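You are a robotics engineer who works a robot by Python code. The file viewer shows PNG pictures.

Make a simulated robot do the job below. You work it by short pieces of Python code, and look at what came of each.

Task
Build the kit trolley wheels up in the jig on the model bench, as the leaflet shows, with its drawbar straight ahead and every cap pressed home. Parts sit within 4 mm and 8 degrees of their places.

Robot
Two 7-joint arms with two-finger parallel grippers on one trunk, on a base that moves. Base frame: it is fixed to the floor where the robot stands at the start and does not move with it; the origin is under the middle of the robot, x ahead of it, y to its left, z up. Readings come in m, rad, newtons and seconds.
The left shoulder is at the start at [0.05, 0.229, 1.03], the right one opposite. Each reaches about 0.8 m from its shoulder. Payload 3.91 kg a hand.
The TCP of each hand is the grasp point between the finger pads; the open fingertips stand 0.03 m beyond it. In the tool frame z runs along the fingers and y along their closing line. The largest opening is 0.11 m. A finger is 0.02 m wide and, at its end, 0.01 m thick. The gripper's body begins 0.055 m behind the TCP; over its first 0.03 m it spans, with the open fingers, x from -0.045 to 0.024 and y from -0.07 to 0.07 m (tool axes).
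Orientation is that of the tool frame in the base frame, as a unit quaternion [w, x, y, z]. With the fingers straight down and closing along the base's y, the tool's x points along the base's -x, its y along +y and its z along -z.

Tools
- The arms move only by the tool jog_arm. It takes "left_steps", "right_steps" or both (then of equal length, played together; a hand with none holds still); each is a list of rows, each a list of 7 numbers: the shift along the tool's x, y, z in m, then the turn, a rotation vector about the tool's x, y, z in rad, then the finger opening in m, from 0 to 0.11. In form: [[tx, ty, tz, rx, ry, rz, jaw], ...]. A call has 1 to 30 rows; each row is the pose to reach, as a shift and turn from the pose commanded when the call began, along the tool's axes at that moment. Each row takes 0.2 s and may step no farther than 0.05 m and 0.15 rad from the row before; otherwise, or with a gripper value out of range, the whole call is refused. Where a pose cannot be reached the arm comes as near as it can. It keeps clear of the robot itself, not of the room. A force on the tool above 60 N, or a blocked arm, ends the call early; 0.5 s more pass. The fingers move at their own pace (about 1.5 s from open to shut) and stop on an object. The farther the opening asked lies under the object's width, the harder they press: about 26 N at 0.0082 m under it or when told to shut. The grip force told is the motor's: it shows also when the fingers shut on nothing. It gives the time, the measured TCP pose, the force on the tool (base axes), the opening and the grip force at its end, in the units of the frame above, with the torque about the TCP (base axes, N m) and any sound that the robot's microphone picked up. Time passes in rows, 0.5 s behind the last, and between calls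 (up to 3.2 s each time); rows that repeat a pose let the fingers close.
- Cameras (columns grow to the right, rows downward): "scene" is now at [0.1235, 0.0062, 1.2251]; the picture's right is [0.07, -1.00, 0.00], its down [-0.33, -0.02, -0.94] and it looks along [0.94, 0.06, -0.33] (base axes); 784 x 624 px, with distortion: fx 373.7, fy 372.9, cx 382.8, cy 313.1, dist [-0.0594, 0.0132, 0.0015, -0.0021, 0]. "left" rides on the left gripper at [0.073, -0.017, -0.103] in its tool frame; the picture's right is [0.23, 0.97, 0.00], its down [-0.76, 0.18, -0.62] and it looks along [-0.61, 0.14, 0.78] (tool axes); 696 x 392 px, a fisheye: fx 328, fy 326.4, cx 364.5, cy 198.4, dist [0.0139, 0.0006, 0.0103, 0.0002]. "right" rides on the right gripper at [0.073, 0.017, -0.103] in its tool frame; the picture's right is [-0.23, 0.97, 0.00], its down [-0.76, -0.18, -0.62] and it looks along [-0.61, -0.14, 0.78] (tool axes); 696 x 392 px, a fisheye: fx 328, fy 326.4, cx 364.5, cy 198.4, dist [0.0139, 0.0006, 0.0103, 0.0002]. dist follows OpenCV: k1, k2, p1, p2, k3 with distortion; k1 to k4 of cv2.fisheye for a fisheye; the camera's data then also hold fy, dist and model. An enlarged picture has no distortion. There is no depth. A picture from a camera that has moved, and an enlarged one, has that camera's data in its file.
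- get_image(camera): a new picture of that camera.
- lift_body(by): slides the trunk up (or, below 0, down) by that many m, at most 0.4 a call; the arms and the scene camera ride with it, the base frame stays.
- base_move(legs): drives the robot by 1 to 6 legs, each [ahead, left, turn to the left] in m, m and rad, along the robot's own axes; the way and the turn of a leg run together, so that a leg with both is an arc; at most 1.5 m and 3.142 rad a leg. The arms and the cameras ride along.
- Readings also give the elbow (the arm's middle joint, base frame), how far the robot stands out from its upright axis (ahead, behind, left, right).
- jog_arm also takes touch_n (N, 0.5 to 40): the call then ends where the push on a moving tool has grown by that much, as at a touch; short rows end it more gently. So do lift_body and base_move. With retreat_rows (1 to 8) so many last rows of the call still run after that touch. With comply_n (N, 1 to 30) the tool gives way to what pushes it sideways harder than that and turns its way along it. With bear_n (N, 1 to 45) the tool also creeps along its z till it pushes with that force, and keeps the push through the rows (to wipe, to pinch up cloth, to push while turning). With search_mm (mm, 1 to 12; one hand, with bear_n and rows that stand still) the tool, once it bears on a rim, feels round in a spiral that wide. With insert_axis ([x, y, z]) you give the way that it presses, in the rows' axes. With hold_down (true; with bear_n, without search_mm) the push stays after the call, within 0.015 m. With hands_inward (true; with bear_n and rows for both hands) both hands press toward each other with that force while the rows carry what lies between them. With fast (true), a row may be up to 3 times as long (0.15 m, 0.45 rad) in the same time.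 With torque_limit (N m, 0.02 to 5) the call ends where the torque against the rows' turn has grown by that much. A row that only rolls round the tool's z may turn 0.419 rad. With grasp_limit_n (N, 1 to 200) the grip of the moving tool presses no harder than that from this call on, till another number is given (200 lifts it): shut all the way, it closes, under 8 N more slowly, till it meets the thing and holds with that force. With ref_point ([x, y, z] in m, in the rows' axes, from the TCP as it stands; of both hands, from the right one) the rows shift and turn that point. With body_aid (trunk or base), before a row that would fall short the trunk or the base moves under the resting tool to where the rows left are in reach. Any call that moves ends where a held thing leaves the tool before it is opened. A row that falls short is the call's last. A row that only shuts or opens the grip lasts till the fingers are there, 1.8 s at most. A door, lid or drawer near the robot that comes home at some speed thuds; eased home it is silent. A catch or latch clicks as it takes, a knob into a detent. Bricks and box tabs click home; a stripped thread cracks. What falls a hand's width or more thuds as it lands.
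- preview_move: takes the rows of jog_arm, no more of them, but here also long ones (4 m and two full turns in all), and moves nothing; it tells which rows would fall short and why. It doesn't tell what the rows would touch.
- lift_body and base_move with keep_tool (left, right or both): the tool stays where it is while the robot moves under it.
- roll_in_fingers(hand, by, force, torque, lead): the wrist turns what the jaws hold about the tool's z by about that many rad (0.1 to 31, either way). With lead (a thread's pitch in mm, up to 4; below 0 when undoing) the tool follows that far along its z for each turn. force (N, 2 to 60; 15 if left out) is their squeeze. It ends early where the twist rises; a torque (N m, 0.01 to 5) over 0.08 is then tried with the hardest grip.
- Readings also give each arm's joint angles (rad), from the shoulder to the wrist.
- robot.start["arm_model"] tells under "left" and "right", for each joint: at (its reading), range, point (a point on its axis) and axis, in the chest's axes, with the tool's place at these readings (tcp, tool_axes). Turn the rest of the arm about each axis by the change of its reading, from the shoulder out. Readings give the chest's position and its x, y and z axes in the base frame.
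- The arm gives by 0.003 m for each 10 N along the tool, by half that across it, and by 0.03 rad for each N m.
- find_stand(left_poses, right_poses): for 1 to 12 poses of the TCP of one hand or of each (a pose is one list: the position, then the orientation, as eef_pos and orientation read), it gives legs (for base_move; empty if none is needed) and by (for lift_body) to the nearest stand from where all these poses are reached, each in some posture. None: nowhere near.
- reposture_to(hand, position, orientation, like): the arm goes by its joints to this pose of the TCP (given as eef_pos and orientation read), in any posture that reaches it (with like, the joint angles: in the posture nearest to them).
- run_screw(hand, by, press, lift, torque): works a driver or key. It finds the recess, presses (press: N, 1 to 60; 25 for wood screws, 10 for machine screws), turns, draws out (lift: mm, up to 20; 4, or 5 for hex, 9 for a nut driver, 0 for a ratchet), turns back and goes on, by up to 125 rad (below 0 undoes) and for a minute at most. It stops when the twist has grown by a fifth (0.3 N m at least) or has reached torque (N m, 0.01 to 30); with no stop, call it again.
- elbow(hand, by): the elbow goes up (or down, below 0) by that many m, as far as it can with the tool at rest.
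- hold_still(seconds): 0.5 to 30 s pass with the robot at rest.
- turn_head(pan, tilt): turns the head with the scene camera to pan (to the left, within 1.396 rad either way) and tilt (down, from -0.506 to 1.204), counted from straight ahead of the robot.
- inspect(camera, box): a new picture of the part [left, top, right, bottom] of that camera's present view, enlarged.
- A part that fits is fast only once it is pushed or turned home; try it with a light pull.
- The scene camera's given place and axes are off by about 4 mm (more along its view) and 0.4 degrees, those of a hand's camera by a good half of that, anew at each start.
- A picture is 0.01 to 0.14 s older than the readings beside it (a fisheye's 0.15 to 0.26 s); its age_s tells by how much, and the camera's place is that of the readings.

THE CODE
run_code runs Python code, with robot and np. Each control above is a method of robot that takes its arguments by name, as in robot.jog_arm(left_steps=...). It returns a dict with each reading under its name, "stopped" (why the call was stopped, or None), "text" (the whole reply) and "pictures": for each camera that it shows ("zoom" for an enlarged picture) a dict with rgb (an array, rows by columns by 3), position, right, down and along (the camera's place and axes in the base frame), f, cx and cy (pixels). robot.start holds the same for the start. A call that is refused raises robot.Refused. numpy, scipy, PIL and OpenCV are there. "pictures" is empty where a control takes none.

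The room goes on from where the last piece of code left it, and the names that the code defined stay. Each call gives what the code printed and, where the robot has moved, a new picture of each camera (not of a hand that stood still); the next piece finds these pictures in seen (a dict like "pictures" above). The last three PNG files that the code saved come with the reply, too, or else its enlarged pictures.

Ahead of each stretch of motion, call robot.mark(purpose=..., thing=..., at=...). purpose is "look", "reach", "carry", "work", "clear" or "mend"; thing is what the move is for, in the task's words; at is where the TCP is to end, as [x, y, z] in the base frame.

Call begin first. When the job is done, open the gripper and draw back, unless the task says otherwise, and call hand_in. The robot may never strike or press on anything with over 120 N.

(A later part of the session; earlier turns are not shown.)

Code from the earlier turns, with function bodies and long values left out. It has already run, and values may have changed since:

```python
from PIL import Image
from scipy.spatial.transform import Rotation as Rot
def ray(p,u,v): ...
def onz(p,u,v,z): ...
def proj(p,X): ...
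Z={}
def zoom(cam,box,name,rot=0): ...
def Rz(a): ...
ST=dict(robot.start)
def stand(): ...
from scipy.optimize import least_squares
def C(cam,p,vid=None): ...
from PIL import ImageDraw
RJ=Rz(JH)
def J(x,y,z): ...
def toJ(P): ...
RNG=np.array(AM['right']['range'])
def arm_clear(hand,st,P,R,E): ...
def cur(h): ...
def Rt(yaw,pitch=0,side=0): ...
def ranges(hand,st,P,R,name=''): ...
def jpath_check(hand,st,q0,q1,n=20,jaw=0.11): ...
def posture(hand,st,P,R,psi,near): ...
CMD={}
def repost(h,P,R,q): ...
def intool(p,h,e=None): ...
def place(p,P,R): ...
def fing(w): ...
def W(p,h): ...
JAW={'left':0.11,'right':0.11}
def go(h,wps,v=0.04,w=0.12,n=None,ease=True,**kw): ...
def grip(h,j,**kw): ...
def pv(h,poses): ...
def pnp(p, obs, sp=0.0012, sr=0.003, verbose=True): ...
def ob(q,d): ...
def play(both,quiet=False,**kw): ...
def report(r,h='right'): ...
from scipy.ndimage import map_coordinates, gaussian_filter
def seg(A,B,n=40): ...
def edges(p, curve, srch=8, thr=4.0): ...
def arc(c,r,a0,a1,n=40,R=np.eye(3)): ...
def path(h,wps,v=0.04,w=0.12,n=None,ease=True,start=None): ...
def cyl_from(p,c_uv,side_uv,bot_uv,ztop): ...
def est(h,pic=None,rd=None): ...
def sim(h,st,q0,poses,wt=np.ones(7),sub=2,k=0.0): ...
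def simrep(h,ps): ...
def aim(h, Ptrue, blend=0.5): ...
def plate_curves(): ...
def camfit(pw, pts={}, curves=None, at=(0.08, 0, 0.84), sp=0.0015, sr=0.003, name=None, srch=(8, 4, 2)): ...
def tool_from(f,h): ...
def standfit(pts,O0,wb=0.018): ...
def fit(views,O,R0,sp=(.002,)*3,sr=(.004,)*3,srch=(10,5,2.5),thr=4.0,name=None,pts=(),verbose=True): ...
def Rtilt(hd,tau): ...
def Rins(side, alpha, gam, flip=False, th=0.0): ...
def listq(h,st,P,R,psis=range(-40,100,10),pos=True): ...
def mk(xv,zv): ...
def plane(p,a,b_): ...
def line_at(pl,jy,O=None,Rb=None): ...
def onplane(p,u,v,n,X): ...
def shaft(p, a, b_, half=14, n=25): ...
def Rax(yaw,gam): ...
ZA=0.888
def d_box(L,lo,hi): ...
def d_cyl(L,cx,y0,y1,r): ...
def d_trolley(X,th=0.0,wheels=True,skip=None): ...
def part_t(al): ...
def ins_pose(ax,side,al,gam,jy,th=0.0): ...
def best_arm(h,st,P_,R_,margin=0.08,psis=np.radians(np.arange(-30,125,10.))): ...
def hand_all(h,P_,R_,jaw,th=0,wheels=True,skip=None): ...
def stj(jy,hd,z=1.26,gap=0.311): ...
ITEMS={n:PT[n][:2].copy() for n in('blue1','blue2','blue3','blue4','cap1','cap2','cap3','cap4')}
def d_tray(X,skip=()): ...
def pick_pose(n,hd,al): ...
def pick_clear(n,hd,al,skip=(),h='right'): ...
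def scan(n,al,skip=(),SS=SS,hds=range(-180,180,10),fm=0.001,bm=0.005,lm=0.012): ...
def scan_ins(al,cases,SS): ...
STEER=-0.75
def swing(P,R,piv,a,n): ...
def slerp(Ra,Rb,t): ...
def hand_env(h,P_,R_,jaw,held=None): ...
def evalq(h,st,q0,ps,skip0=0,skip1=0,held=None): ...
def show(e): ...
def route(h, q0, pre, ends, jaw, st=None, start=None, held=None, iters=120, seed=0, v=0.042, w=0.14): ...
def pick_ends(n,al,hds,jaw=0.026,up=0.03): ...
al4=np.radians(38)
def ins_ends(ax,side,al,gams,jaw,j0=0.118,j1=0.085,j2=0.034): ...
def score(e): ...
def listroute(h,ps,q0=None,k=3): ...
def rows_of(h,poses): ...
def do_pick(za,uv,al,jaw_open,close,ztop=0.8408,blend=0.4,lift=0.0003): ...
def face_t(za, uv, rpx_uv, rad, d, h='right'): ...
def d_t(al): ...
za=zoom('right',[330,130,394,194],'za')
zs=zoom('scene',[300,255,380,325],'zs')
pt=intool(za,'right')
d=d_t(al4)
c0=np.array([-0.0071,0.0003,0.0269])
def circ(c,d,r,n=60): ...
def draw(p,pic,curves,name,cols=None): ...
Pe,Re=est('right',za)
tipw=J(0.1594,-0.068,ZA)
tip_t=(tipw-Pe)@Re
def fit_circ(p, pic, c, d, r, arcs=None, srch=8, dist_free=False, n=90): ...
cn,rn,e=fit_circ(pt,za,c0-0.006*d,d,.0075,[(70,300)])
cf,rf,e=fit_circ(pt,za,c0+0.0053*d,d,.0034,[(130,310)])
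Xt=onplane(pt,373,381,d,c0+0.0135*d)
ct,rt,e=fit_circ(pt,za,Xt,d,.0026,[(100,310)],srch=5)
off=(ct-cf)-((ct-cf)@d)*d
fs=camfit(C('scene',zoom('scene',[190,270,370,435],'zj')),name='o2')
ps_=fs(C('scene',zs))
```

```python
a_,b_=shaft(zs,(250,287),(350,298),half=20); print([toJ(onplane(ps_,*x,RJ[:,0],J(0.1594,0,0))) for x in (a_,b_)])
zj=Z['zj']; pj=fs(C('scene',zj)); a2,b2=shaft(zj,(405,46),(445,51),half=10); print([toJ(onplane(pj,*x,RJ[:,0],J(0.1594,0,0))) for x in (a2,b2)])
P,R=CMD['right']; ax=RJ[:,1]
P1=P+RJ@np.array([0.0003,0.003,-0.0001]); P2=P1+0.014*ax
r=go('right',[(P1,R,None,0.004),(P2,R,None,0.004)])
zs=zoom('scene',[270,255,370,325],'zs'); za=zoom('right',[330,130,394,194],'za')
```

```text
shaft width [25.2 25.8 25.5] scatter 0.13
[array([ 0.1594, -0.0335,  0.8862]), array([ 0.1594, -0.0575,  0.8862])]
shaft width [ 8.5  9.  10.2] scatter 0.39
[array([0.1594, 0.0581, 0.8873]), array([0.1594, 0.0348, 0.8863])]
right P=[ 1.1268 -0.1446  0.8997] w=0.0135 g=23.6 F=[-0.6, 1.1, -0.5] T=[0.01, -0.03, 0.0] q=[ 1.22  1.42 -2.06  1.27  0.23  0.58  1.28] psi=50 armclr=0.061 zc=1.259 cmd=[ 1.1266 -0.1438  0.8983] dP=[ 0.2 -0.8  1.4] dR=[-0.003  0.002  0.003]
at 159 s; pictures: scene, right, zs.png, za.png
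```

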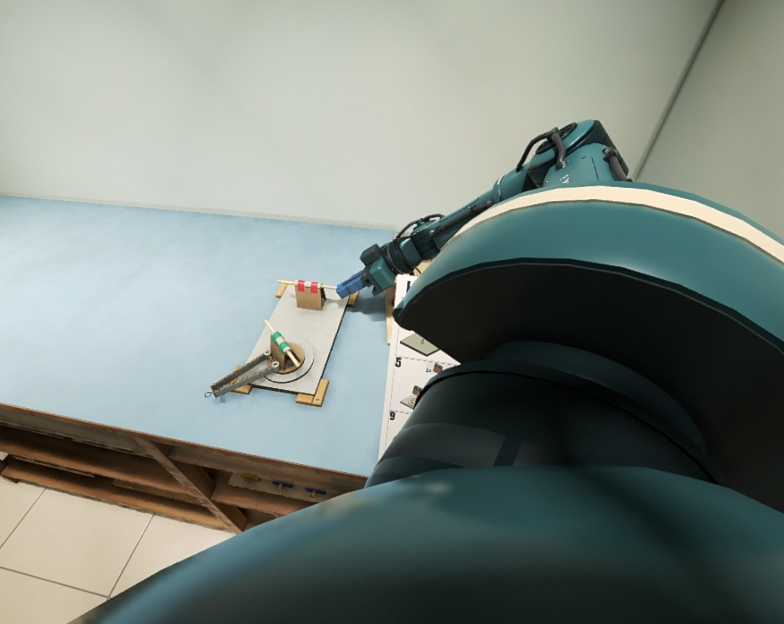

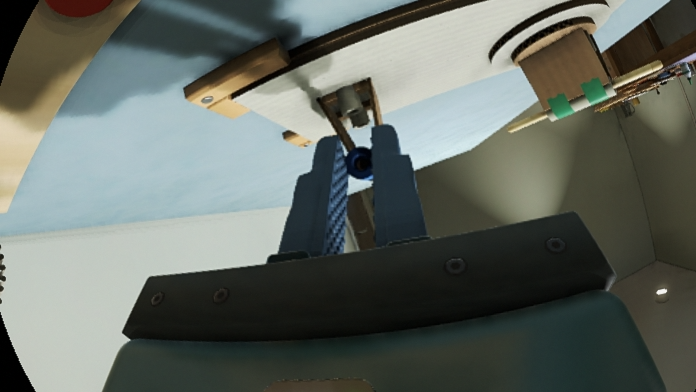

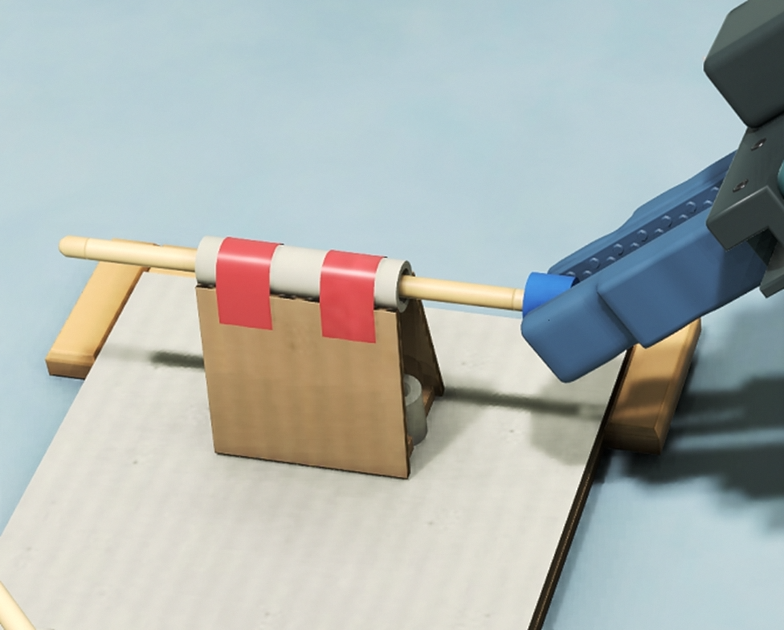

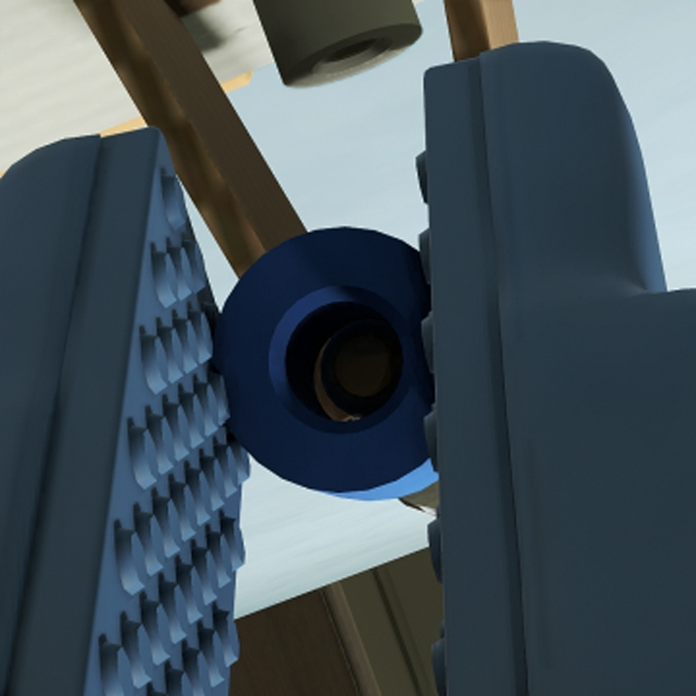

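```python
p2=fs(C('scene',zs))
for nm,(u,v) in dict(ltip=(59,245),ltube=(197,260),tube=(403,287),mark=(514,299),sp=(525,300)).items(): print(nm,toJ(onplane(p2,u,v,RJ[:,0],J(0.1594,0,0))))
print('before: ltip',toJ(onplane(pj,389,44,RJ[:,0],J(0.1594,0,0))),'mark',toJ(onplane(ps_,357,298,RJ[:,0],J(0.1594,0,0))))
pt=intool(za,'right')
im=Image.fromarray(np.clip(255*(za['rgb']/255.)**0.4,0,255).astype(np.uint8)).crop((250,260,450,460)).resize((800,800),Image.BICUBIC); im.save('o1.png')
```

```text
ltip [0.1594 0.0694 0.886 ]
ltube [0.1594 0.0301 0.8868]
tube [ 0.1594 -0.0274  0.8864]
mark [ 0.1594 -0.058   0.887 ]
sp [ 0.1594 -0.061   0.8872]
before: ltip [0.1594 0.0679 0.886 ] mark [ 0.1594 -0.0592  0.8867]
at 159 s; pictures: o1.png
```

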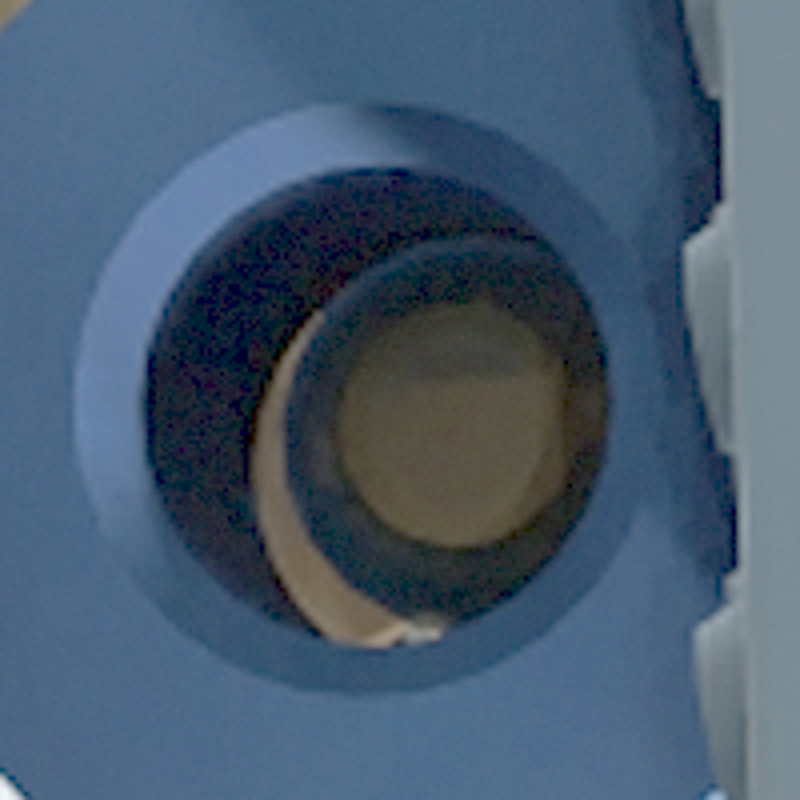

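```python
P,R=CMD['right']
P1=P+RJ@np.array([-0.0005,0.003,0.0]); P2=P1+RJ@np.array([-0.0002,0.022,0]); P3=P2+0.007*ax
r=go('right',[(P1,R,None,0.004),(P2,R,None,0.006),(P3,R,None,0.003)],touch_n=4)
zs=zoom('scene',[270,255,370,325],'zs'); za=zoom('right',[330,130,394,194],'za')
```

```text
right P=[ 1.1278 -0.1124  0.8989] w=0.0135 g=23.5 F=[-0.8, 0.1, -0.1] T=[0.06, -0.01, 0.01] q=[ 1.3   1.33 -2.14  1.23  0.27  0.56  1.3 ] psi=50 armclr=0.062 zc=1.259 cmd=[ 1.1281 -0.1119  0.8983] dP=[-0.3 -0.5  0.6] dR=[-0.003  0.002  0.003]
at 161 s; pictures: scene, right, zs.png, za.png
```

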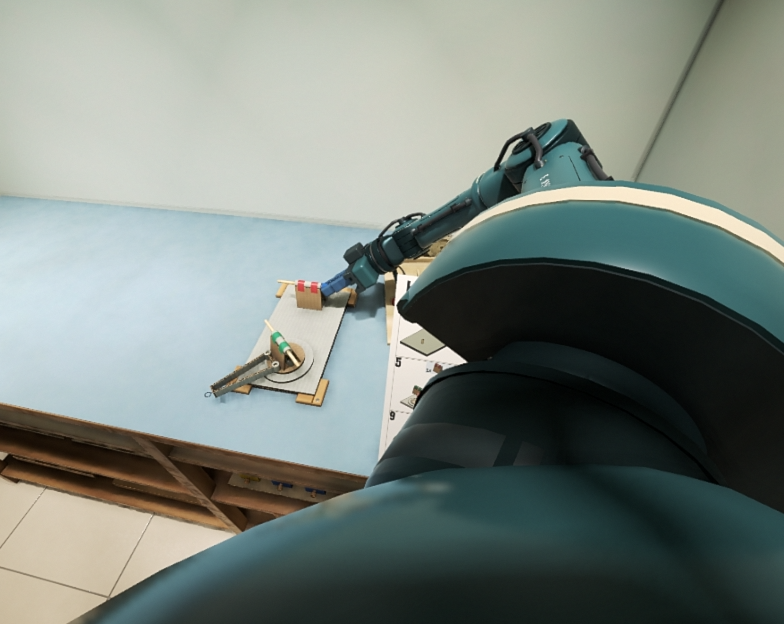

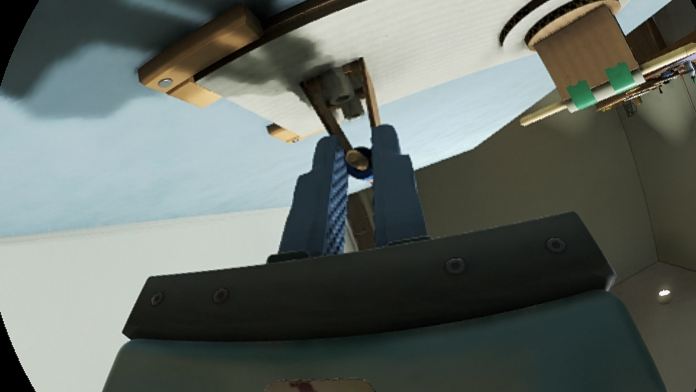

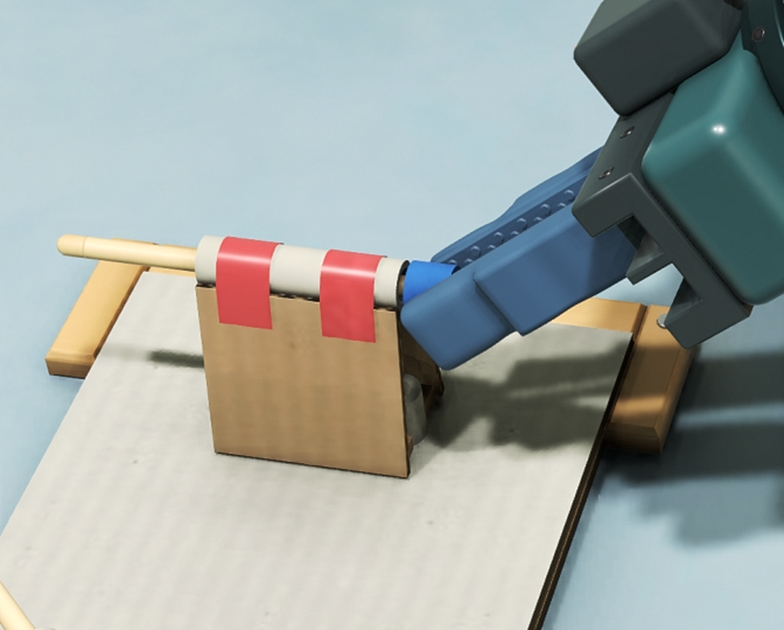

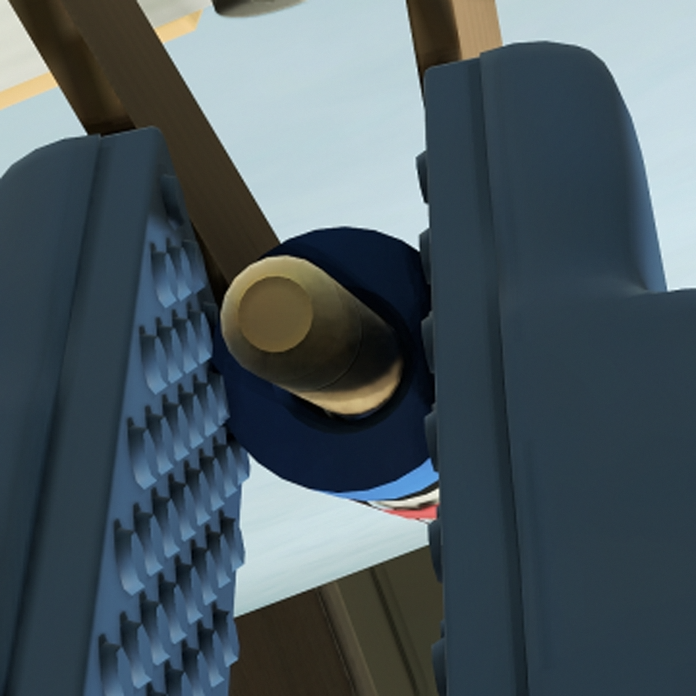

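```python
SA=[('A',stand())]
for a in (36,40,45):
    scan('blue3',np.radians(a),SS=SA)
    for g in range(0,70,10):
        o=[]
        for jy in (0.085,0.034):
            P_,R_=ins_pose('F',-1,np.radians(a),np.radians(g),jy,STEER); c1,c2=hand_all('right',P_,R_,0.024,STEER,False,('F',-1)); c3,psi,q=best_arm('right',stand(),P_,R_); o.append('%.3f %.3f %.3f %s'%(c1,c2,c3,psi))
        print('    g',g,' | '.join(o))
```

```text
blue3 36
   hd -120 f1 b32 l74 | A:68@40
   hd -110 f3 b35 l67 | A:73@30
   hd -100 f6 b40 l60 | A:71@20
   hd -90 f6 b45 l46 | A:62@10
   hd -80 f4 b49 l34 | A:50@10
   hd -70 f1 b48 l21 | A:38@0
   hd 70 f2 b32 l34 | A:45@-30
   hd 80 f6 b30 l46 | A:54@-30
   hd 90 f7 b29 l59 | A:61@-20
   hd 100 f4 b28 l67 | A:64@-10
    g 0 0.009 0.038 -0.004 60 | 0.036 0.001 -0.009 60
    g 10 0.021 0.034 0.004 60 | 0.052 0.001 -0.002 60
    g 20 0.033 0.031 0.013 60 | 0.056 0.001 0.007 60
    g 30 0.044 0.027 -0.004 70 | 0.056 0.001 0.018 60
    g 40 0.042 0.023 -0.059 120 | 0.055 0.001 0.028 60
    g 50 0.040 0.016 -1.000 None | 0.053 0.001 0.036 60
    g 60 0.037 0.007 -1.000 None | 0.051 0.001 -0.052 120
blue3 40
   hd -110 f2 b33 l68 | A:63@40
   hd -100 f5 b38 l59 | A:46@50
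   hd -90 f4 b44 l45 | A:58@20
   hd -80 f2 b44 l31 | A:45@20
   hd 60 f1 b33 l17 | A:28@-30
   hd 70 f3 b29 l31 | A:39@-30
   hd 80 f6 b26 l45 | A:47@-20
   hd 90 f8 b25 l53 | A:55@-20
   hd 100 f5 b24 l57 | A:56@-10
   hd 110 f1 b22 l64 | A:57@-10
    g 0 0.012 0.040 0.002 60 | 0.041 0.001 -0.004 60
    g 10 0.025 0.036 0.011 60 | 0.056 0.001 0.005 60
    g 20 0.038 0.033 0.021 60 | 0.062 0.001 0.016 60
    g 30 0.050 0.030 0.035 60 | 0.063 0.001 0.028 60
    g 40 0.053 0.029 0.048 60 | 0.063 0.001 0.039 60
    g 50 0.051 0.020 -1.000 None | 0.063 0.001 0.046 60
    g 60 0.049 0.010 -1.000 None | 0.061 0.001 -1.000 None
blue3 45
   hd -100 f3 b36 l58 | A:53@40
   hd -90 f1 b36 l43 | A:35@50
   hd 60 f2 b31 l12 | A:21@-30
   hd 70 f4 b26 l28 | A:29@-20
   hd 80 f7 b22 l39 | A:39@-20
   hd 90 f9 b21 l39 |
   hd 100 f6 b19 l43 | A:45@-20
   hd 110 f2 b15 l51 | A:39@-20
    g 0 0.017 0.041 0.010 60 | 0.046 0.001 0.003 60
    g 10 0.031 0.037 0.019 60 | 0.062 0.001 0.014 60
    g 20 0.044 0.034 0.031 60 | 0.071 0.001 0.027 60
    g 30 0.057 0.032 0.045 60 | 0.073 0.001 0.040 60
    g 40 0.065 0.030 0.059 60 | 0.075 0.001 0.050 60
    g 50 0.065 0.025 0.069 60 | 0.075 0.001 0.058 60
    g 60 0.063 0.013 -1.000 None | 0.075 0.001 0.062 60
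at 161 s; pictures: none, as the robot has not moved
```

```python
al3=np.radians(42); P,R=CMD['right']
JAWsave=dict(JAW); JAW['right']=0.024
pre=[(P+RJ@np.array([0,-0.012,0.014]),R,0.026,0.012),(P+RJ@np.array([0,-0.03,0.04]),R,0.026)]
c3=route('right',ST['right_joint angles'],pre,pick_ends('blue3',al3,[-110,-105,-100,-95,-90]),0.026)
JAW.update(JAWsave)
listroute('right',c3[3],k=2)
```

```text
route ('blue3', -105) score 20.8 n=19 arm=0.057 armend=0.057 env=0.043 err=0.0 jm=0.175 jmend=0.175 dq=0.277 psi=41.552 q=[ 1.308  1.494 -2.273  1.321 -1.612  1.32   2.827] q4=1.259 q6=1.32
0 [ 1.128 -0.116  0.903] z [-0.05  0.79 -0.61] q [ 1.31  1.36 -2.14  1.26  0.25  0.55  1.3 ] psi 50 arm 0.063 env 0.001
2 [ 1.128 -0.142  0.938] z [-0.05  0.79 -0.61] q [ 1.48  1.5  -2.19  1.38 -0.02  0.55  1.51] psi 56 arm 0.075 env 0.029
4 [ 1.141 -0.198  0.928] z [-0.08  0.64 -0.76] q [ 1.59  1.58 -2.24  1.34 -0.47  0.67  1.84] psi 59 arm 0.083 env 0.053
6 [ 1.136 -0.24   0.926] z [-0.09  0.44 -0.9 ] q [ 1.6   1.64 -2.15  1.4  -0.96  0.81  2.24] psi 65 arm 0.085 env 0.057
8 [ 1.131 -0.279  0.923] z [-0.1   0.19 -0.98] q [ 1.59  1.65 -2.08  1.44 -1.26  1.01  2.5 ] psi 68 arm 0.088 env 0.052
10 [ 1.122 -0.329  0.92 ] z [-0.12 -0.07 -0.99] q [ 1.56  1.66 -2.06  1.46 -1.46  1.21  2.64] psi 68 arm 0.086 env 0.047
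12 [ 1.111 -0.383  0.918] z [-0.14 -0.32 -0.94] q [ 1.52  1.67 -2.07  1.48 -1.6   1.38  2.73] psi 65 arm 0.081 env 0.053
14 [ 1.098 -0.445  0.915] z [-0.16 -0.56 -0.82] q [ 1.45  1.67 -2.11  1.48 -1.71  1.5   2.79] psi 60 arm 0.072 env 0.037
16 [ 1.092 -0.473  0.901] z [-0.17 -0.65 -0.74] q [ 1.4   1.63 -2.17  1.44 -1.73  1.49  2.82] psi 53 arm 0.065 env 0.035
18 [ 1.092 -0.473  0.889] z [-0.17 -0.65 -0.74] q [ 1.37  1.59 -2.21  1.4  -1.7   1.44  2.82] psi 50 arm 0.063 env 0.024
18 [ 1.092 -0.473  0.889] z [-0.17 -0.65 -0.74] q [ 1.37  1.59 -2.21  1.4  -1.7   1.44  2.82] psi 50 arm 0.063 env 0.024
at 161 s; pictures: none, as the robot has not moved
```

```python
P,R=CMD['right']
robot.mark(purpose='clear',thing='blue spacer on the rear axle',at=[float(x) for x in pre[-1][0]])
r=play({'right':[(P,R,0.024)]+c3[3][:3]})
Pg,Rg=pick_pose('blue3',np.radians(-105),al3)
robot.mark(purpose='reach',thing='blue spacer on the tray',at=[float(x) for x in Pg])
r=play({'right':c3[3][3:]})
za=zoom('right',[300,90,420,210],'za'); zs=zoom('scene',[270,255,370,325],'zs')
print(proj(W(za,'right'),[*ITEMS['blue3'],0.8408]))
```

```text
right P=[ 1.1249 -0.1424  0.9371] w=0.0258 g=0.1 F=[1.3, 0.3, 0.6] T=[-0.01, -0.03, 0.01] q=[ 1.47  1.5  -2.18  1.38 -0.02  0.55  1.51] psi=56 armclr=0.073 zc=1.259 cmd=[ 1.1276 -0.1417  0.9379] dP=[-2.7 -0.7 -0.8] dR=[-0.002 -0.002  0.003]
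right P=[ 1.0931 -0.4743  0.8887] w=0.0258 g=0.1 F=[-1.2, 0.1, -0.4] T=[0.01, 0.02, -0.01] q=[ 1.2   1.59 -2.03  1.4  -1.69  1.44  2.82] psi=49 armclr=0.064 zc=1.259 cmd=[ 1.0925 -0.4733  0.8886] dP=[ 0.6 -1.   0.1] dR=[-0.001  0.005  0.006]
[[401.4651 490.5905]]
at 166 s; pictures: scene, right, za.png, zs.png
```

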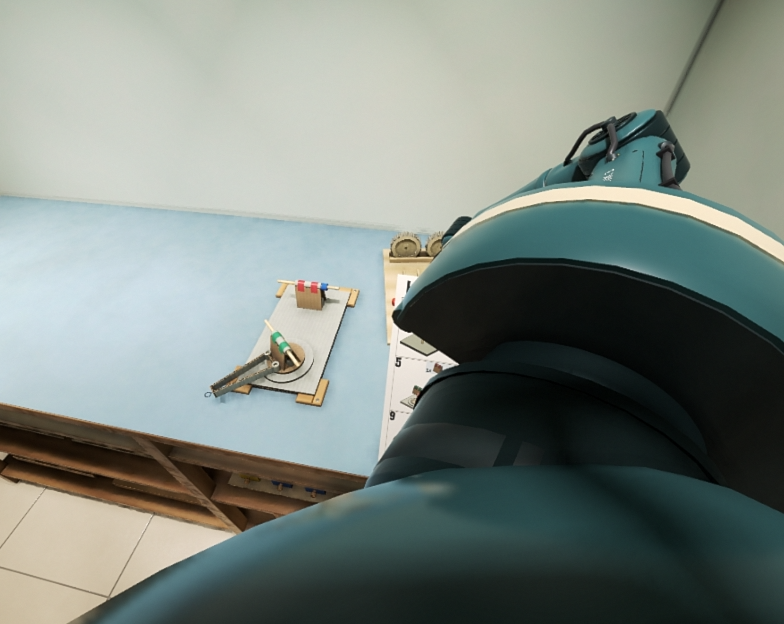

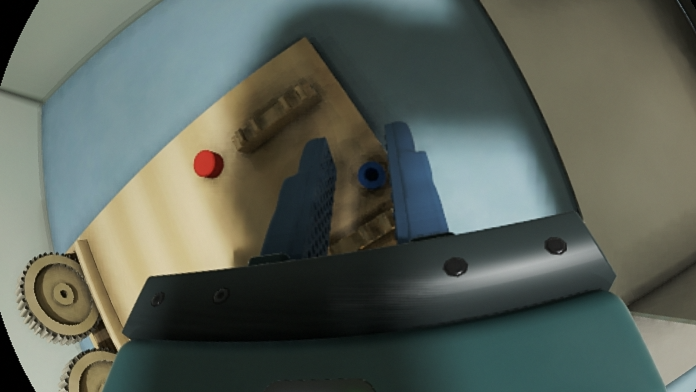

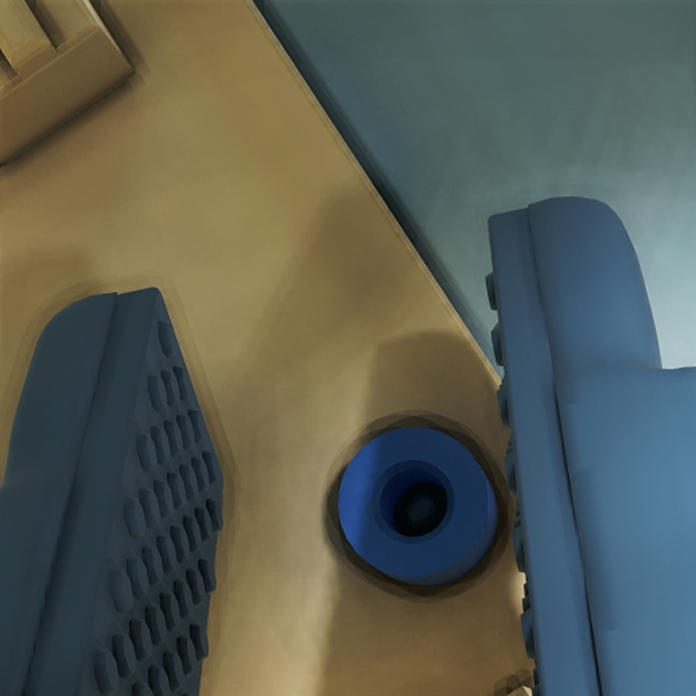

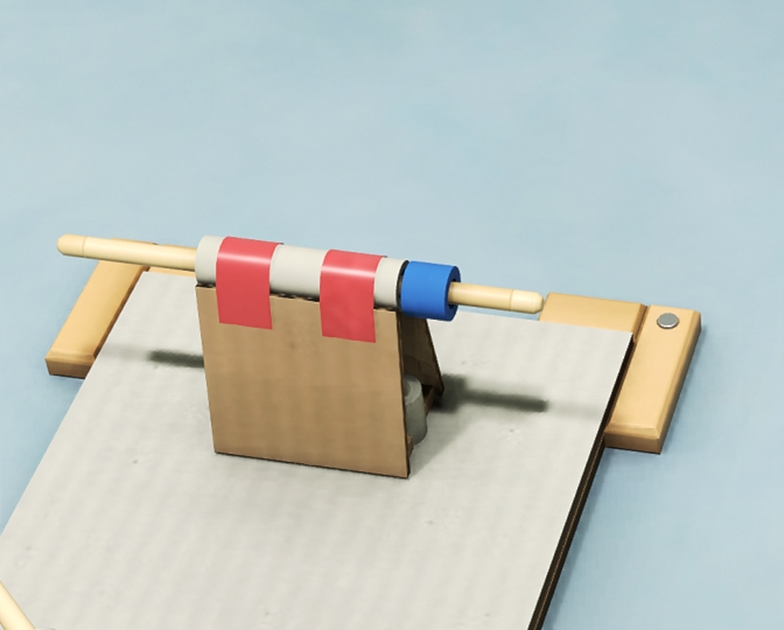

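```python
pw=W(za,'right'); c=onz(pw,415,500,0.8408); cn,rn,e=fit_circ(pw,za,c,np.array([0,0,-1.]),.0075,[(130,340)]); print(c,cn,rn,e,proj(pw,cn), 'z by size',pw['position'][2]+(cn[2]-pw['position'][2])*0.0075/rn)
uv=proj(pw,cn)[0]
r=do_pick(za,uv,al3,0.026,True)
za=zoom('right',[310,110,410,210],'za')
```

```text
[ 1.0884 -0.4841  0.8408] [ 1.0887 -0.4841  0.8408] 0.007363984881617473 0.21163157754171297 [[412.3243 501.6221]] z by size 0.8376260581105424
part [ 1.0887 -0.4841  0.8408] move [-0.      0.0017 -0.0297]
right P=[ 1.0918 -0.472   0.8604] w=0.0258 g=0.0 F=[0.1, 0.0, -0.3] T=[0.0, -0.04, 0.03] q=[ 1.13  1.5  -2.07  1.32 -1.63  1.34  2.82] psi=44 armclr=0.055 zc=1.259 cmd=[ 1.0924 -0.4716  0.8589] dP=[-0.6 -0.4  1.5] dR=[0.001 0.004 0.003]
at 168 s; pictures: scene, right, za.png
```

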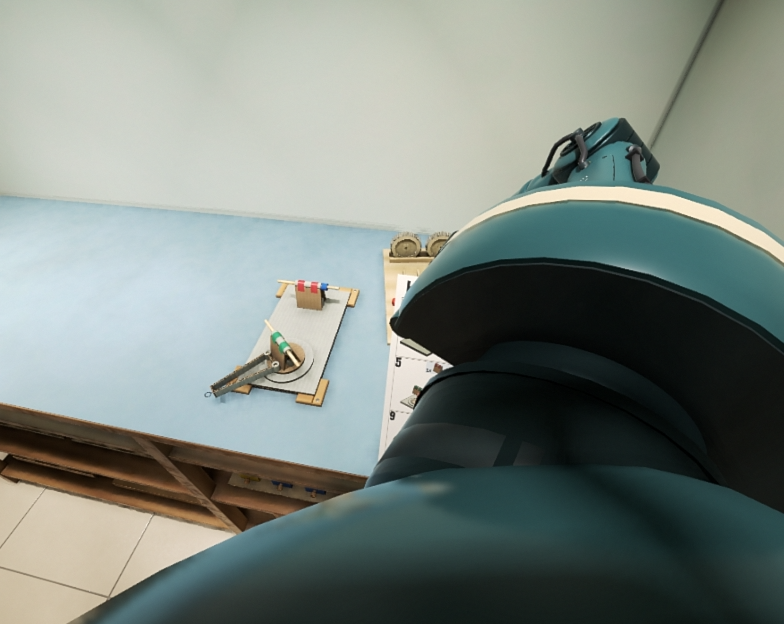

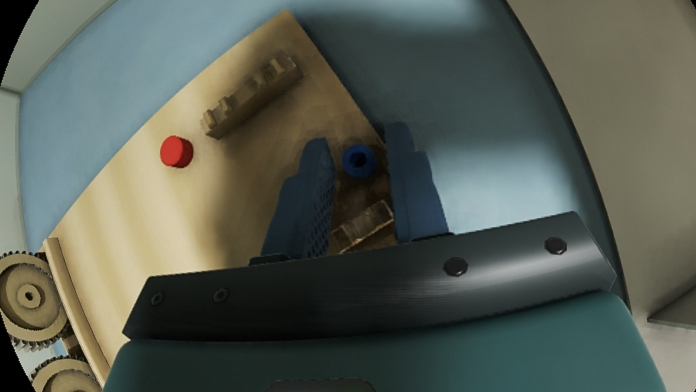

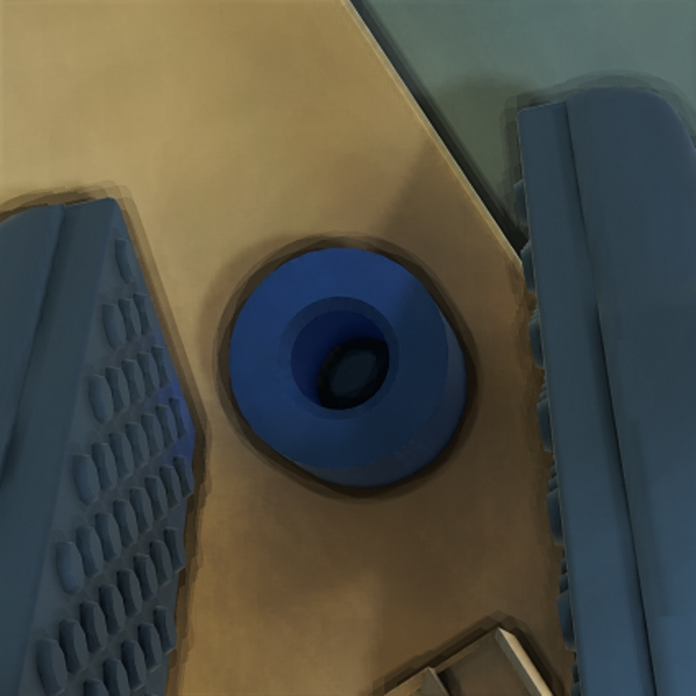

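```python
def part_in_tool(za,uv,al,rad=.0075,arcs=[(130,340)],h='right',hh=0.006):
    pt=intool(za,h); d=d_t(al); c=onplane(pt,*uv,d,part_t(al)-hh*d)
    cn,rn,e=fit_circ(pt,za,c,d,rad,arcs); cn=pt['position']+(cn-pt['position'])*rad/rn
    print('face',cn,'err %.2f'%e,'centre',cn+hh*d,'nominal',part_t(al)); return cn+hh*d
c0=part_in_tool(za,(339,358),al3)
if abs(c0[1]-0.0003)<0.0012 and np.linalg.norm(c0-part_t(al3))<0.003:
    r=grip('right',0.005)
    za=zoom('right',[330,130,394,194],'za')
```

```text
face [-0.0027 -0.0006  0.0242] err 0.24 centre [-0.0068 -0.0006  0.0287] nominal [-0.0067  0.      0.0263]
right P=[ 1.0915 -0.472   0.86  ] w=0.0140 g=22.6 F=[0.3, -1.0, 1.8] T=[0.03, 0.0, 0.04] q=[ 1.13  1.5  -2.07  1.32 -1.63  1.34  2.82] psi=44 armclr=0.055 zc=1.259 cmd=[ 1.0924 -0.4716  0.8589] dP=[-0.9 -0.4  1.1] dR=[0.001 0.004 0.003]
at 169 s; pictures: scene, right, za.png
```

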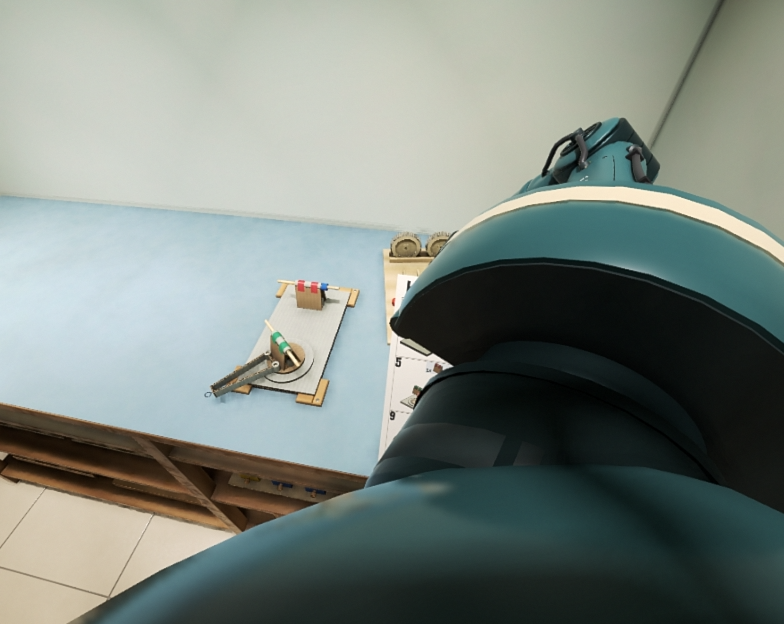

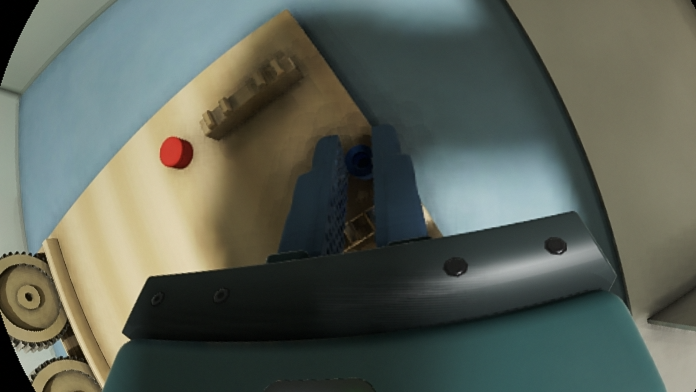

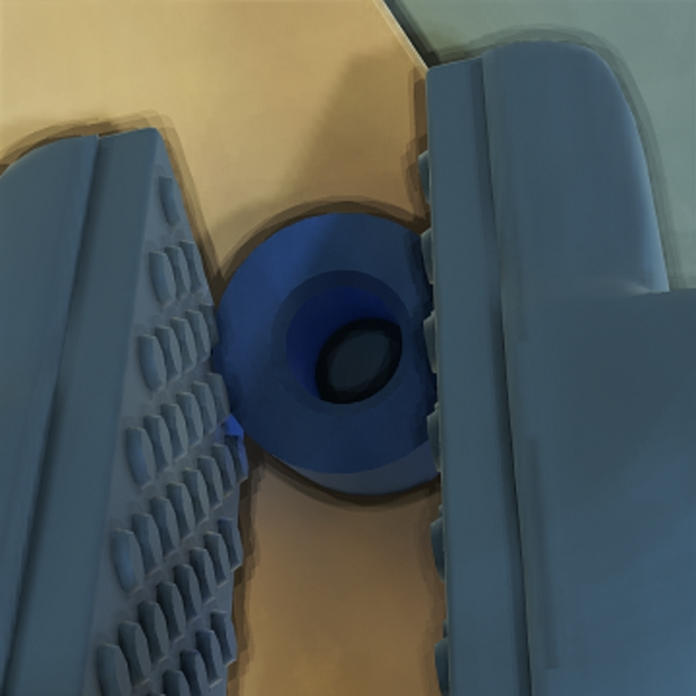

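```python
c0=part_in_tool(za,(345,342),al3,arcs=[(70,300)]); ITEMS.pop('blue3',None)
fs=camfit(C('scene',zoom('scene',[190,270,370,435],'zj'))); zs=zoom('scene',[250,312,320,372],'zs')
```

```text
face [-0.0031  0.0006  0.0237] err 0.25 centre [-0.0071  0.0006  0.0281] nominal [-0.0067  0.      0.0263]
fit [-2.34 -1.17  2.33  2.58  1.88  1.25] n 294 med 0.06 in<1px 289 pts []
at 169 s; pictures: zj.png, zs.png
```

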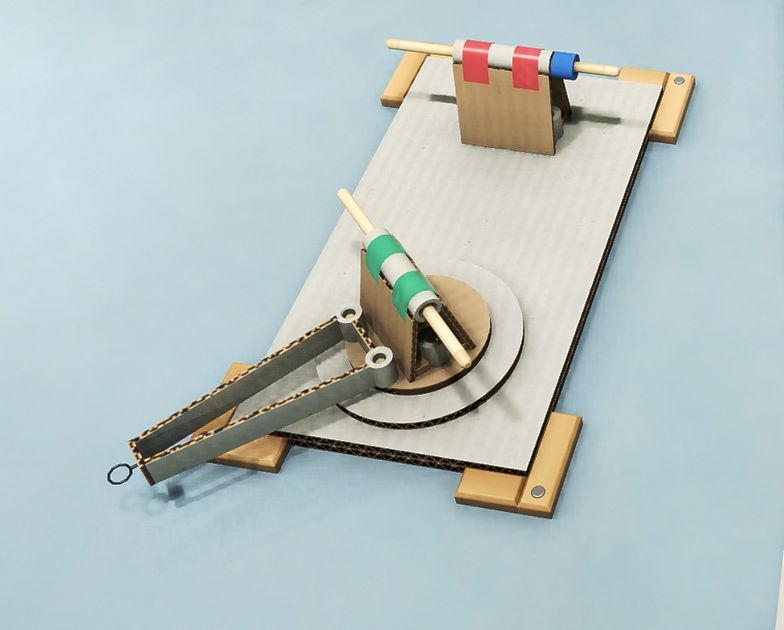

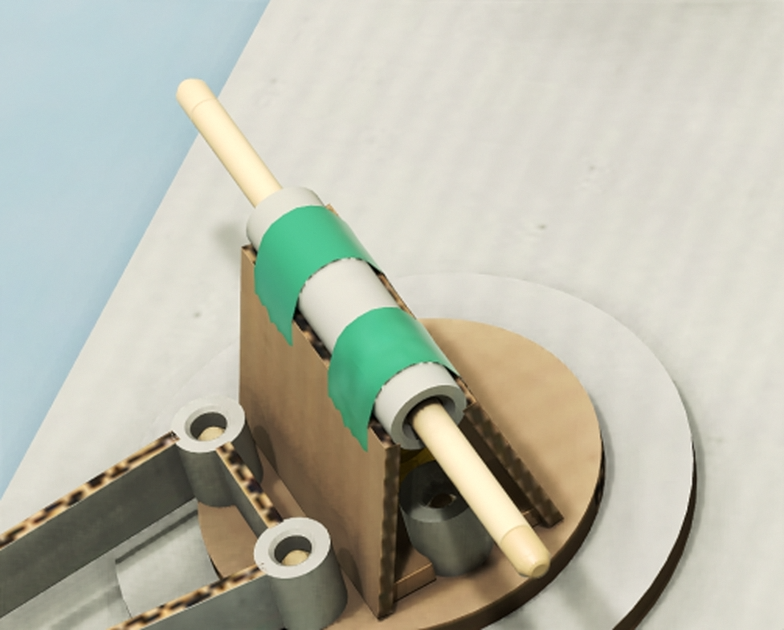

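```python
ps_=fs(C('scene',zs))
a1,b1=shaft(zs,(212,122),(262,187),half=24); a2,b2=shaft(zs,(445,438),(505,520),half=28)
for z in (0.8865,0.888):
    Q=np.array([toJ(onz(ps_,*x,z)) for x in (a1,b1,a2,b2,(538,568),(428,415))]); print(z,Q); dd=Q[0]-Q[3]; th=np.arctan2(-dd[0],dd[1]); print('steer',th, (Q@Rz(th))[:,:2])
```

```text
shaft width [34.5 35.2 35.5] scatter 0.08
shaft width [36.5 37.  37.2] scatter 0.08
0.8865 [[ 0.0394  0.0418  0.8865]
 [ 0.0257  0.0271  0.8865]
 [-0.0224 -0.0244  0.8865]
 [-0.037  -0.04    0.8865]
 [-0.0451 -0.0488  0.8865]
 [-0.018  -0.0201  0.8865]]
steer -0.7509293494362286 [[ 0.0003  0.0574]
 [ 0.0003  0.0374]
 [ 0.0003 -0.0331]
 [ 0.0003 -0.0545]
 [ 0.0003 -0.0664]
 [ 0.0005 -0.0269]]
0.888 [[ 0.0381  0.0409  0.888 ]
 [ 0.0245  0.0263  0.888 ]
 [-0.0235 -0.0251  0.888 ]
 [-0.038  -0.0407  0.888 ]
 [-0.0461 -0.0493  0.888 ]
 [-0.0191 -0.0207  0.888 ]]
steer -0.7509293494362286 [[-0.      0.0559]
 [-0.      0.0359]
 [-0.     -0.0344]
 [-0.     -0.0556]
 [-0.     -0.0675]
 [ 0.0002 -0.0282]]
at 169 s; pictures: none, as the robot has not moved
```

```python
P,R=CMD['right']
pre=[(P+[0,0,0.015],R,0.005,0.012),(P+[0,0,0.045],R,0.005)]
held=circ(c0,d_t(al3),0.009,8)
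cr=route('right',ST['right_joint angles'],pre,ins_ends('F',-1,al3,[25,30,35,40,45],0.005),0.005,held=held,iters=160)
listroute('right',cr[3],k=2)
```

```text
route ('F', -1, 25) score 290.6 n=43 arm=-0.002 armend=0.002 env=-0.048 err=0.008 jm=0.0 jmend=0.355 dq=0.532 psi=69.424 q=[ 1.319  0.849 -2.211  2.065  0.233 -1.613  1.845] q4=0.671 q6=1.613
0 [ 1.092 -0.472  0.865] z [-0.17 -0.65 -0.74] q [ 1.14  1.52 -2.06  1.34 -1.65  1.36  2.83] psi 45 arm 0.057 env 0.005
2 [ 1.093 -0.484  0.912] z [-0.2  -0.63 -0.75] q [ 1.22  1.67 -1.98  1.44 -1.7   1.5   2.71] psi 53 arm 0.071 env 0.048
4 [ 1.097 -0.532  0.943] z [-0.31 -0.57 -0.76] q [ 1.24  1.78 -1.95  1.36 -1.62  1.56  2.27] psi 54 arm 0.087 env 0.064
6 [ 1.101 -0.581  0.974] z [-0.42 -0.52 -0.74] q [ 1.24  1.83 -1.92  1.2  -1.56  1.65  1.82] psi 54 arm 0.100 env 0.101
8 [ 1.101 -0.615  0.999] z [-0.53 -0.49 -0.69] q [ 1.24  1.81 -1.94  1.02 -1.51  1.76  1.42] psi 52 arm 0.107 env 0.082
10 [ 1.098 -0.635  1.017] z [-0.63 -0.48 -0.61] q [ 1.22  1.76 -1.99  0.85 -1.47  1.85  1.05] psi 48 arm 0.108 env 0.062
12 [ 1.094 -0.656  1.036] z [-0.71 -0.49 -0.51] q [ 1.18  1.68 -2.09  0.67 -1.42  1.92  0.67] psi 39 arm 0.105 env 0.047
14 [ 1.084 -0.65   1.043] z [-0.76 -0.52 -0.4 ] q [ 1.16  1.65 -2.12  0.69 -1.43  2.    0.43] psi 36 arm 0.102 env 0.062
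16 [ 1.073 -0.643  1.049] z [-0.78 -0.56 -0.28] q [ 0.35  1.64 -1.47  0.76 -1.35  2.01  0.21] psi 27 arm 0.107 env 0.068
18 [ 1.062 -0.63   1.052] z [-0.8  -0.55 -0.24] q [-0.09  1.67 -1.12  0.85 -1.24  2.01  0.11] psi 21 arm 0.115 env 0.079
20 [ 1.048 -0.603  1.047] z [-0.86 -0.35 -0.38] q [-0.07  1.75 -1.22  0.9  -0.91  1.95  0.3 ] psi 17 arm 0.131 env 0.087
22 [ 1.034 -0.576  1.042] z [-0.84 -0.14 -0.52] q [-0.02  1.85 -1.35  1.03 -0.6   1.82  0.47] psi 11 arm 0.140 env 0.070
24 [ 1.021 -0.549  1.038] z [-0.76  0.06 -0.64] q [ 0.05  1.97 -1.47  1.21 -0.35  1.63  0.6 ] psi 8 arm 0.127 env 0.052
26 [ 1.003 -0.506  1.026] z [-0.62  0.24 -0.75] q [ 0.12  2.1  -1.54  1.47 -0.16  1.37  0.73] psi 9 arm 0.133 env 0.030
28 [ 0.983 -0.457  1.011] z [-0.43  0.38 -0.82] q [ 0.2   2.2  -1.58  1.75 -0.01  1.04  0.81] psi 11 arm 0.105 env 0.007
30 [ 0.964 -0.409  0.997] z [-0.2   0.48 -0.85] q [ 0.31  2.28 -1.63  2.03  0.15  0.66  0.82] psi 16 arm 0.048 env -0.014
32 [ 0.943 -0.352  0.979] z [ 0.05  0.52 -0.85] q [ 0.58  2.27 -1.74  2.3   0.3   0.17  0.75] psi 28 arm -0.002 env -0.048
34 [ 0.918 -0.282  0.955] z [ 0.29  0.51 -0.81] q [ 1.25  2.14 -2.19  2.5   0.14 -0.52  0.85] psi 55 arm 0.025 env -0.044
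36 [ 0.893 -0.213  0.931] z [ 0.52  0.44 -0.73] q [ 1.46  1.45 -2.56  2.51 -0.21 -1.32  1.62] psi 56 arm 0.025 env -0.016
38 [ 0.868 -0.143  0.907] z [ 0.71  0.32 -0.62] q [ 1.23  0.86 -2.29  2.31  0.12 -1.83  1.96] psi 74 arm -0.000 env 0.030
40 [ 0.879 -0.119  0.901] z [ 0.74  0.3  -0.61] q [ 1.24  0.82 -2.24  2.22  0.18 -1.8   1.95] psi 74 arm -0.001 env 0.024
42 [ 0.889 -0.111  0.899] z [ 0.74  0.3  -0.61] q [ 1.26  0.83 -2.24  2.18  0.19 -1.76  1.93] psi 73 arm -0.001 env 0.011
42 [ 0.889 -0.111  0.899] z [ 0.74  0.3  -0.61] q [ 1.26  0.83 -2.24  2.18  0.19 -1.76  1.93] psi 73 arm -0.001 env 0.011
at 169 s; pictures: none, as the robot has not moved
```

```python
src='''
def bsp(Ps,Rs,n=14):
    # smooth curve through a control polygon (corner cutting), ends kept
    Ps=[np.array(p,float) for p in Ps]; Rs=list(Rs)
    for _ in range(2):
        P2=[Ps[0]];R2=[Rs[0]]
        for i in range(len(Ps)-1):
            for t in ((0.25,0.75) if 0<i<len(Ps)-2 else (0.7,) if i==0 else (0.3,)):
                P2.append(Ps[i]+t*(Ps[i+1]-Ps[i])); R2.append(slerp(Rs[i],Rs[i+1],t))
        Ps=P2+[Ps[-1]]; Rs=R2+[Rs[-1]]
    return Ps[1:-1],Rs[1:-1]
def route2(h,q0,pre,ends,jaw,vias,st=None,start=None,held=None,iters=200,seed=0,v=0.042,w=0.14,x0=None,sg0=1.0,sc=None):
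    # vias: list of options, each a list of (P,R) control points
    rng=np.random.default_rng(seed); st=st or stand(); start=start or CMD[h]; S,RS_=np.array(pre[-1][0]),pre[-1][1]; pool=[]; sc=sc or score
    n0=len(path(h,pre,v=v,w=w,ease=False,start=start)); j0=pre[-1][2]
    def build(x):
        wps,after,lab=ends[x[0]]; V=vias[x[2]]; E,RE=np.array(wps[0][0]),wps[0][1]; D=x[1].reshape(-1,6)
        Ps,Rs=bsp([S]+[V[i][0]+D[i,:3] for i in range(len(V))]+[E],[RS_]+[Rot.from_rotvec(D[i,3:]).as_matrix()@V[i][1] for i in range(len(V))]+[RE])
        mid=[(p,r_,j0+(jaw-j0)*min(1,1.5*(i+1)/len(Ps))) for i,(p,r_) in enumerate(zip(Ps,Rs))]
        ps=path(h,list(pre)+mid+list(wps),v=v,w=w,start=start); n1=len(path(h,wps[1:],v=v,w=w,start=(E,RE))) if len(wps)>1 else 0
        e=evalq(h,st,q0,ps+after,n0+1,n1+len(after),held); e['n']=len(ps); return sc(e),x,e,ps,lab
    if x0 is not None: pool.append(build(x0))
    else:
        for k in range(len(ends)):
            for m in range(len(vias)): pool.append(build((k,np.zeros(6*len(vias[m])),m)))
    for it in range(iters):
        pool.sort(key=lambda t:t[0]); x=pool[min(len(pool)-1,int(rng.exponential(1.5)))][1]
        k=x[0] if rng.random()<0.8 else int(np.clip(x[0]+rng.integers(-1,2),0,len(ends)-1)); nv=len(x[1])//6
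        sg=np.tile(np.r_[.025,.025,.015,.22,.22,.22],nv)*sg0*(1 if it<iters/2 else 0.5)*(rng.random(6*nv)<0.6)
        pool.append(build((k,x[1]+sg*rng.normal(size=6*nv),x[2])))
    pool.sort(key=lambda t:t[0]); b_=pool[0]; print('route',b_[4],'via',b_[1][2],'score %.1f'%b_[0],show(b_[2])); return b_
'''
open('h_r2.py','w').write(src); exec(compile(src,'h_r2.py','exec'))
for g in (35,45):
    P_,R_=ins_pose('F',-1,al3,np.radians(g),0.085,STEER); print(g,P_,R_[:,2],R_[:,0]); listq('right',stand(),P_,R_,psis=range(30,90,10),pos=None)
print(RNG, CMD['right'][1][:,0])
```

```text
35 [ 0.8873 -0.1091  0.8984] [ 0.8051  0.2268 -0.5481] [-0.1981 -0.7682 -0.6087]
d=0.333 hand 0.058
   60 [ 1.43  0.59 -2.47  2.12  0.44 -1.81  2.05] [ 0.951 -0.2    1.205] 0.046
   60 [ 1.43  0.59 -2.47  2.12 -2.7   1.81 -1.09] [ 0.951 -0.2    1.205] 0.046
   70 [ 1.3   0.7  -2.31  2.12  0.32 -1.86  1.91] [ 0.963 -0.234  1.18 ] 0.013
   70 [ 1.3   0.7  -2.31  2.12 -2.82  1.86 -1.24] [ 0.963 -0.234  1.18 ] 0.013
   80 [ 1.14  0.78 -2.11  2.12  0.19 -1.9   1.75] [ 0.968 -0.269  1.152] -0.015
45 [ 0.8862 -0.1079  0.8969] [ 0.8661  0.1615 -0.4731] [-0.1303 -0.8408 -0.5255]
d=0.352 hand 0.057
   60 [ 1.4   0.5  -2.47  2.04  0.54 -1.89  1.97] [ 0.934 -0.178  1.196] 0.058
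   60 [ 1.4   0.5  -2.47  2.04 -2.6   1.89 -1.17] [ 0.934 -0.178  1.196] 0.058
   70 [ 1.28  0.6  -2.31  2.04  0.41 -1.96  1.83] [ 0.948 -0.211  1.17 ] 0.022
   70 [ 1.28  0.6  -2.31  2.04 -2.74  1.96 -1.31] [ 0.948 -0.211  1.17 ] 0.022
[[-1.1519  2.9671]
 [-0.4014  2.5656]
 [-2.5656  2.5656]
 [ 0.0349  2.5133]
 [-2.8623  2.8623]
 [-2.0071  2.0071]
 [-3.002   3.002 ]] [-0.1923 -0.7178  0.6691]
at 169 s; pictures: none, as the robot has not moved
```

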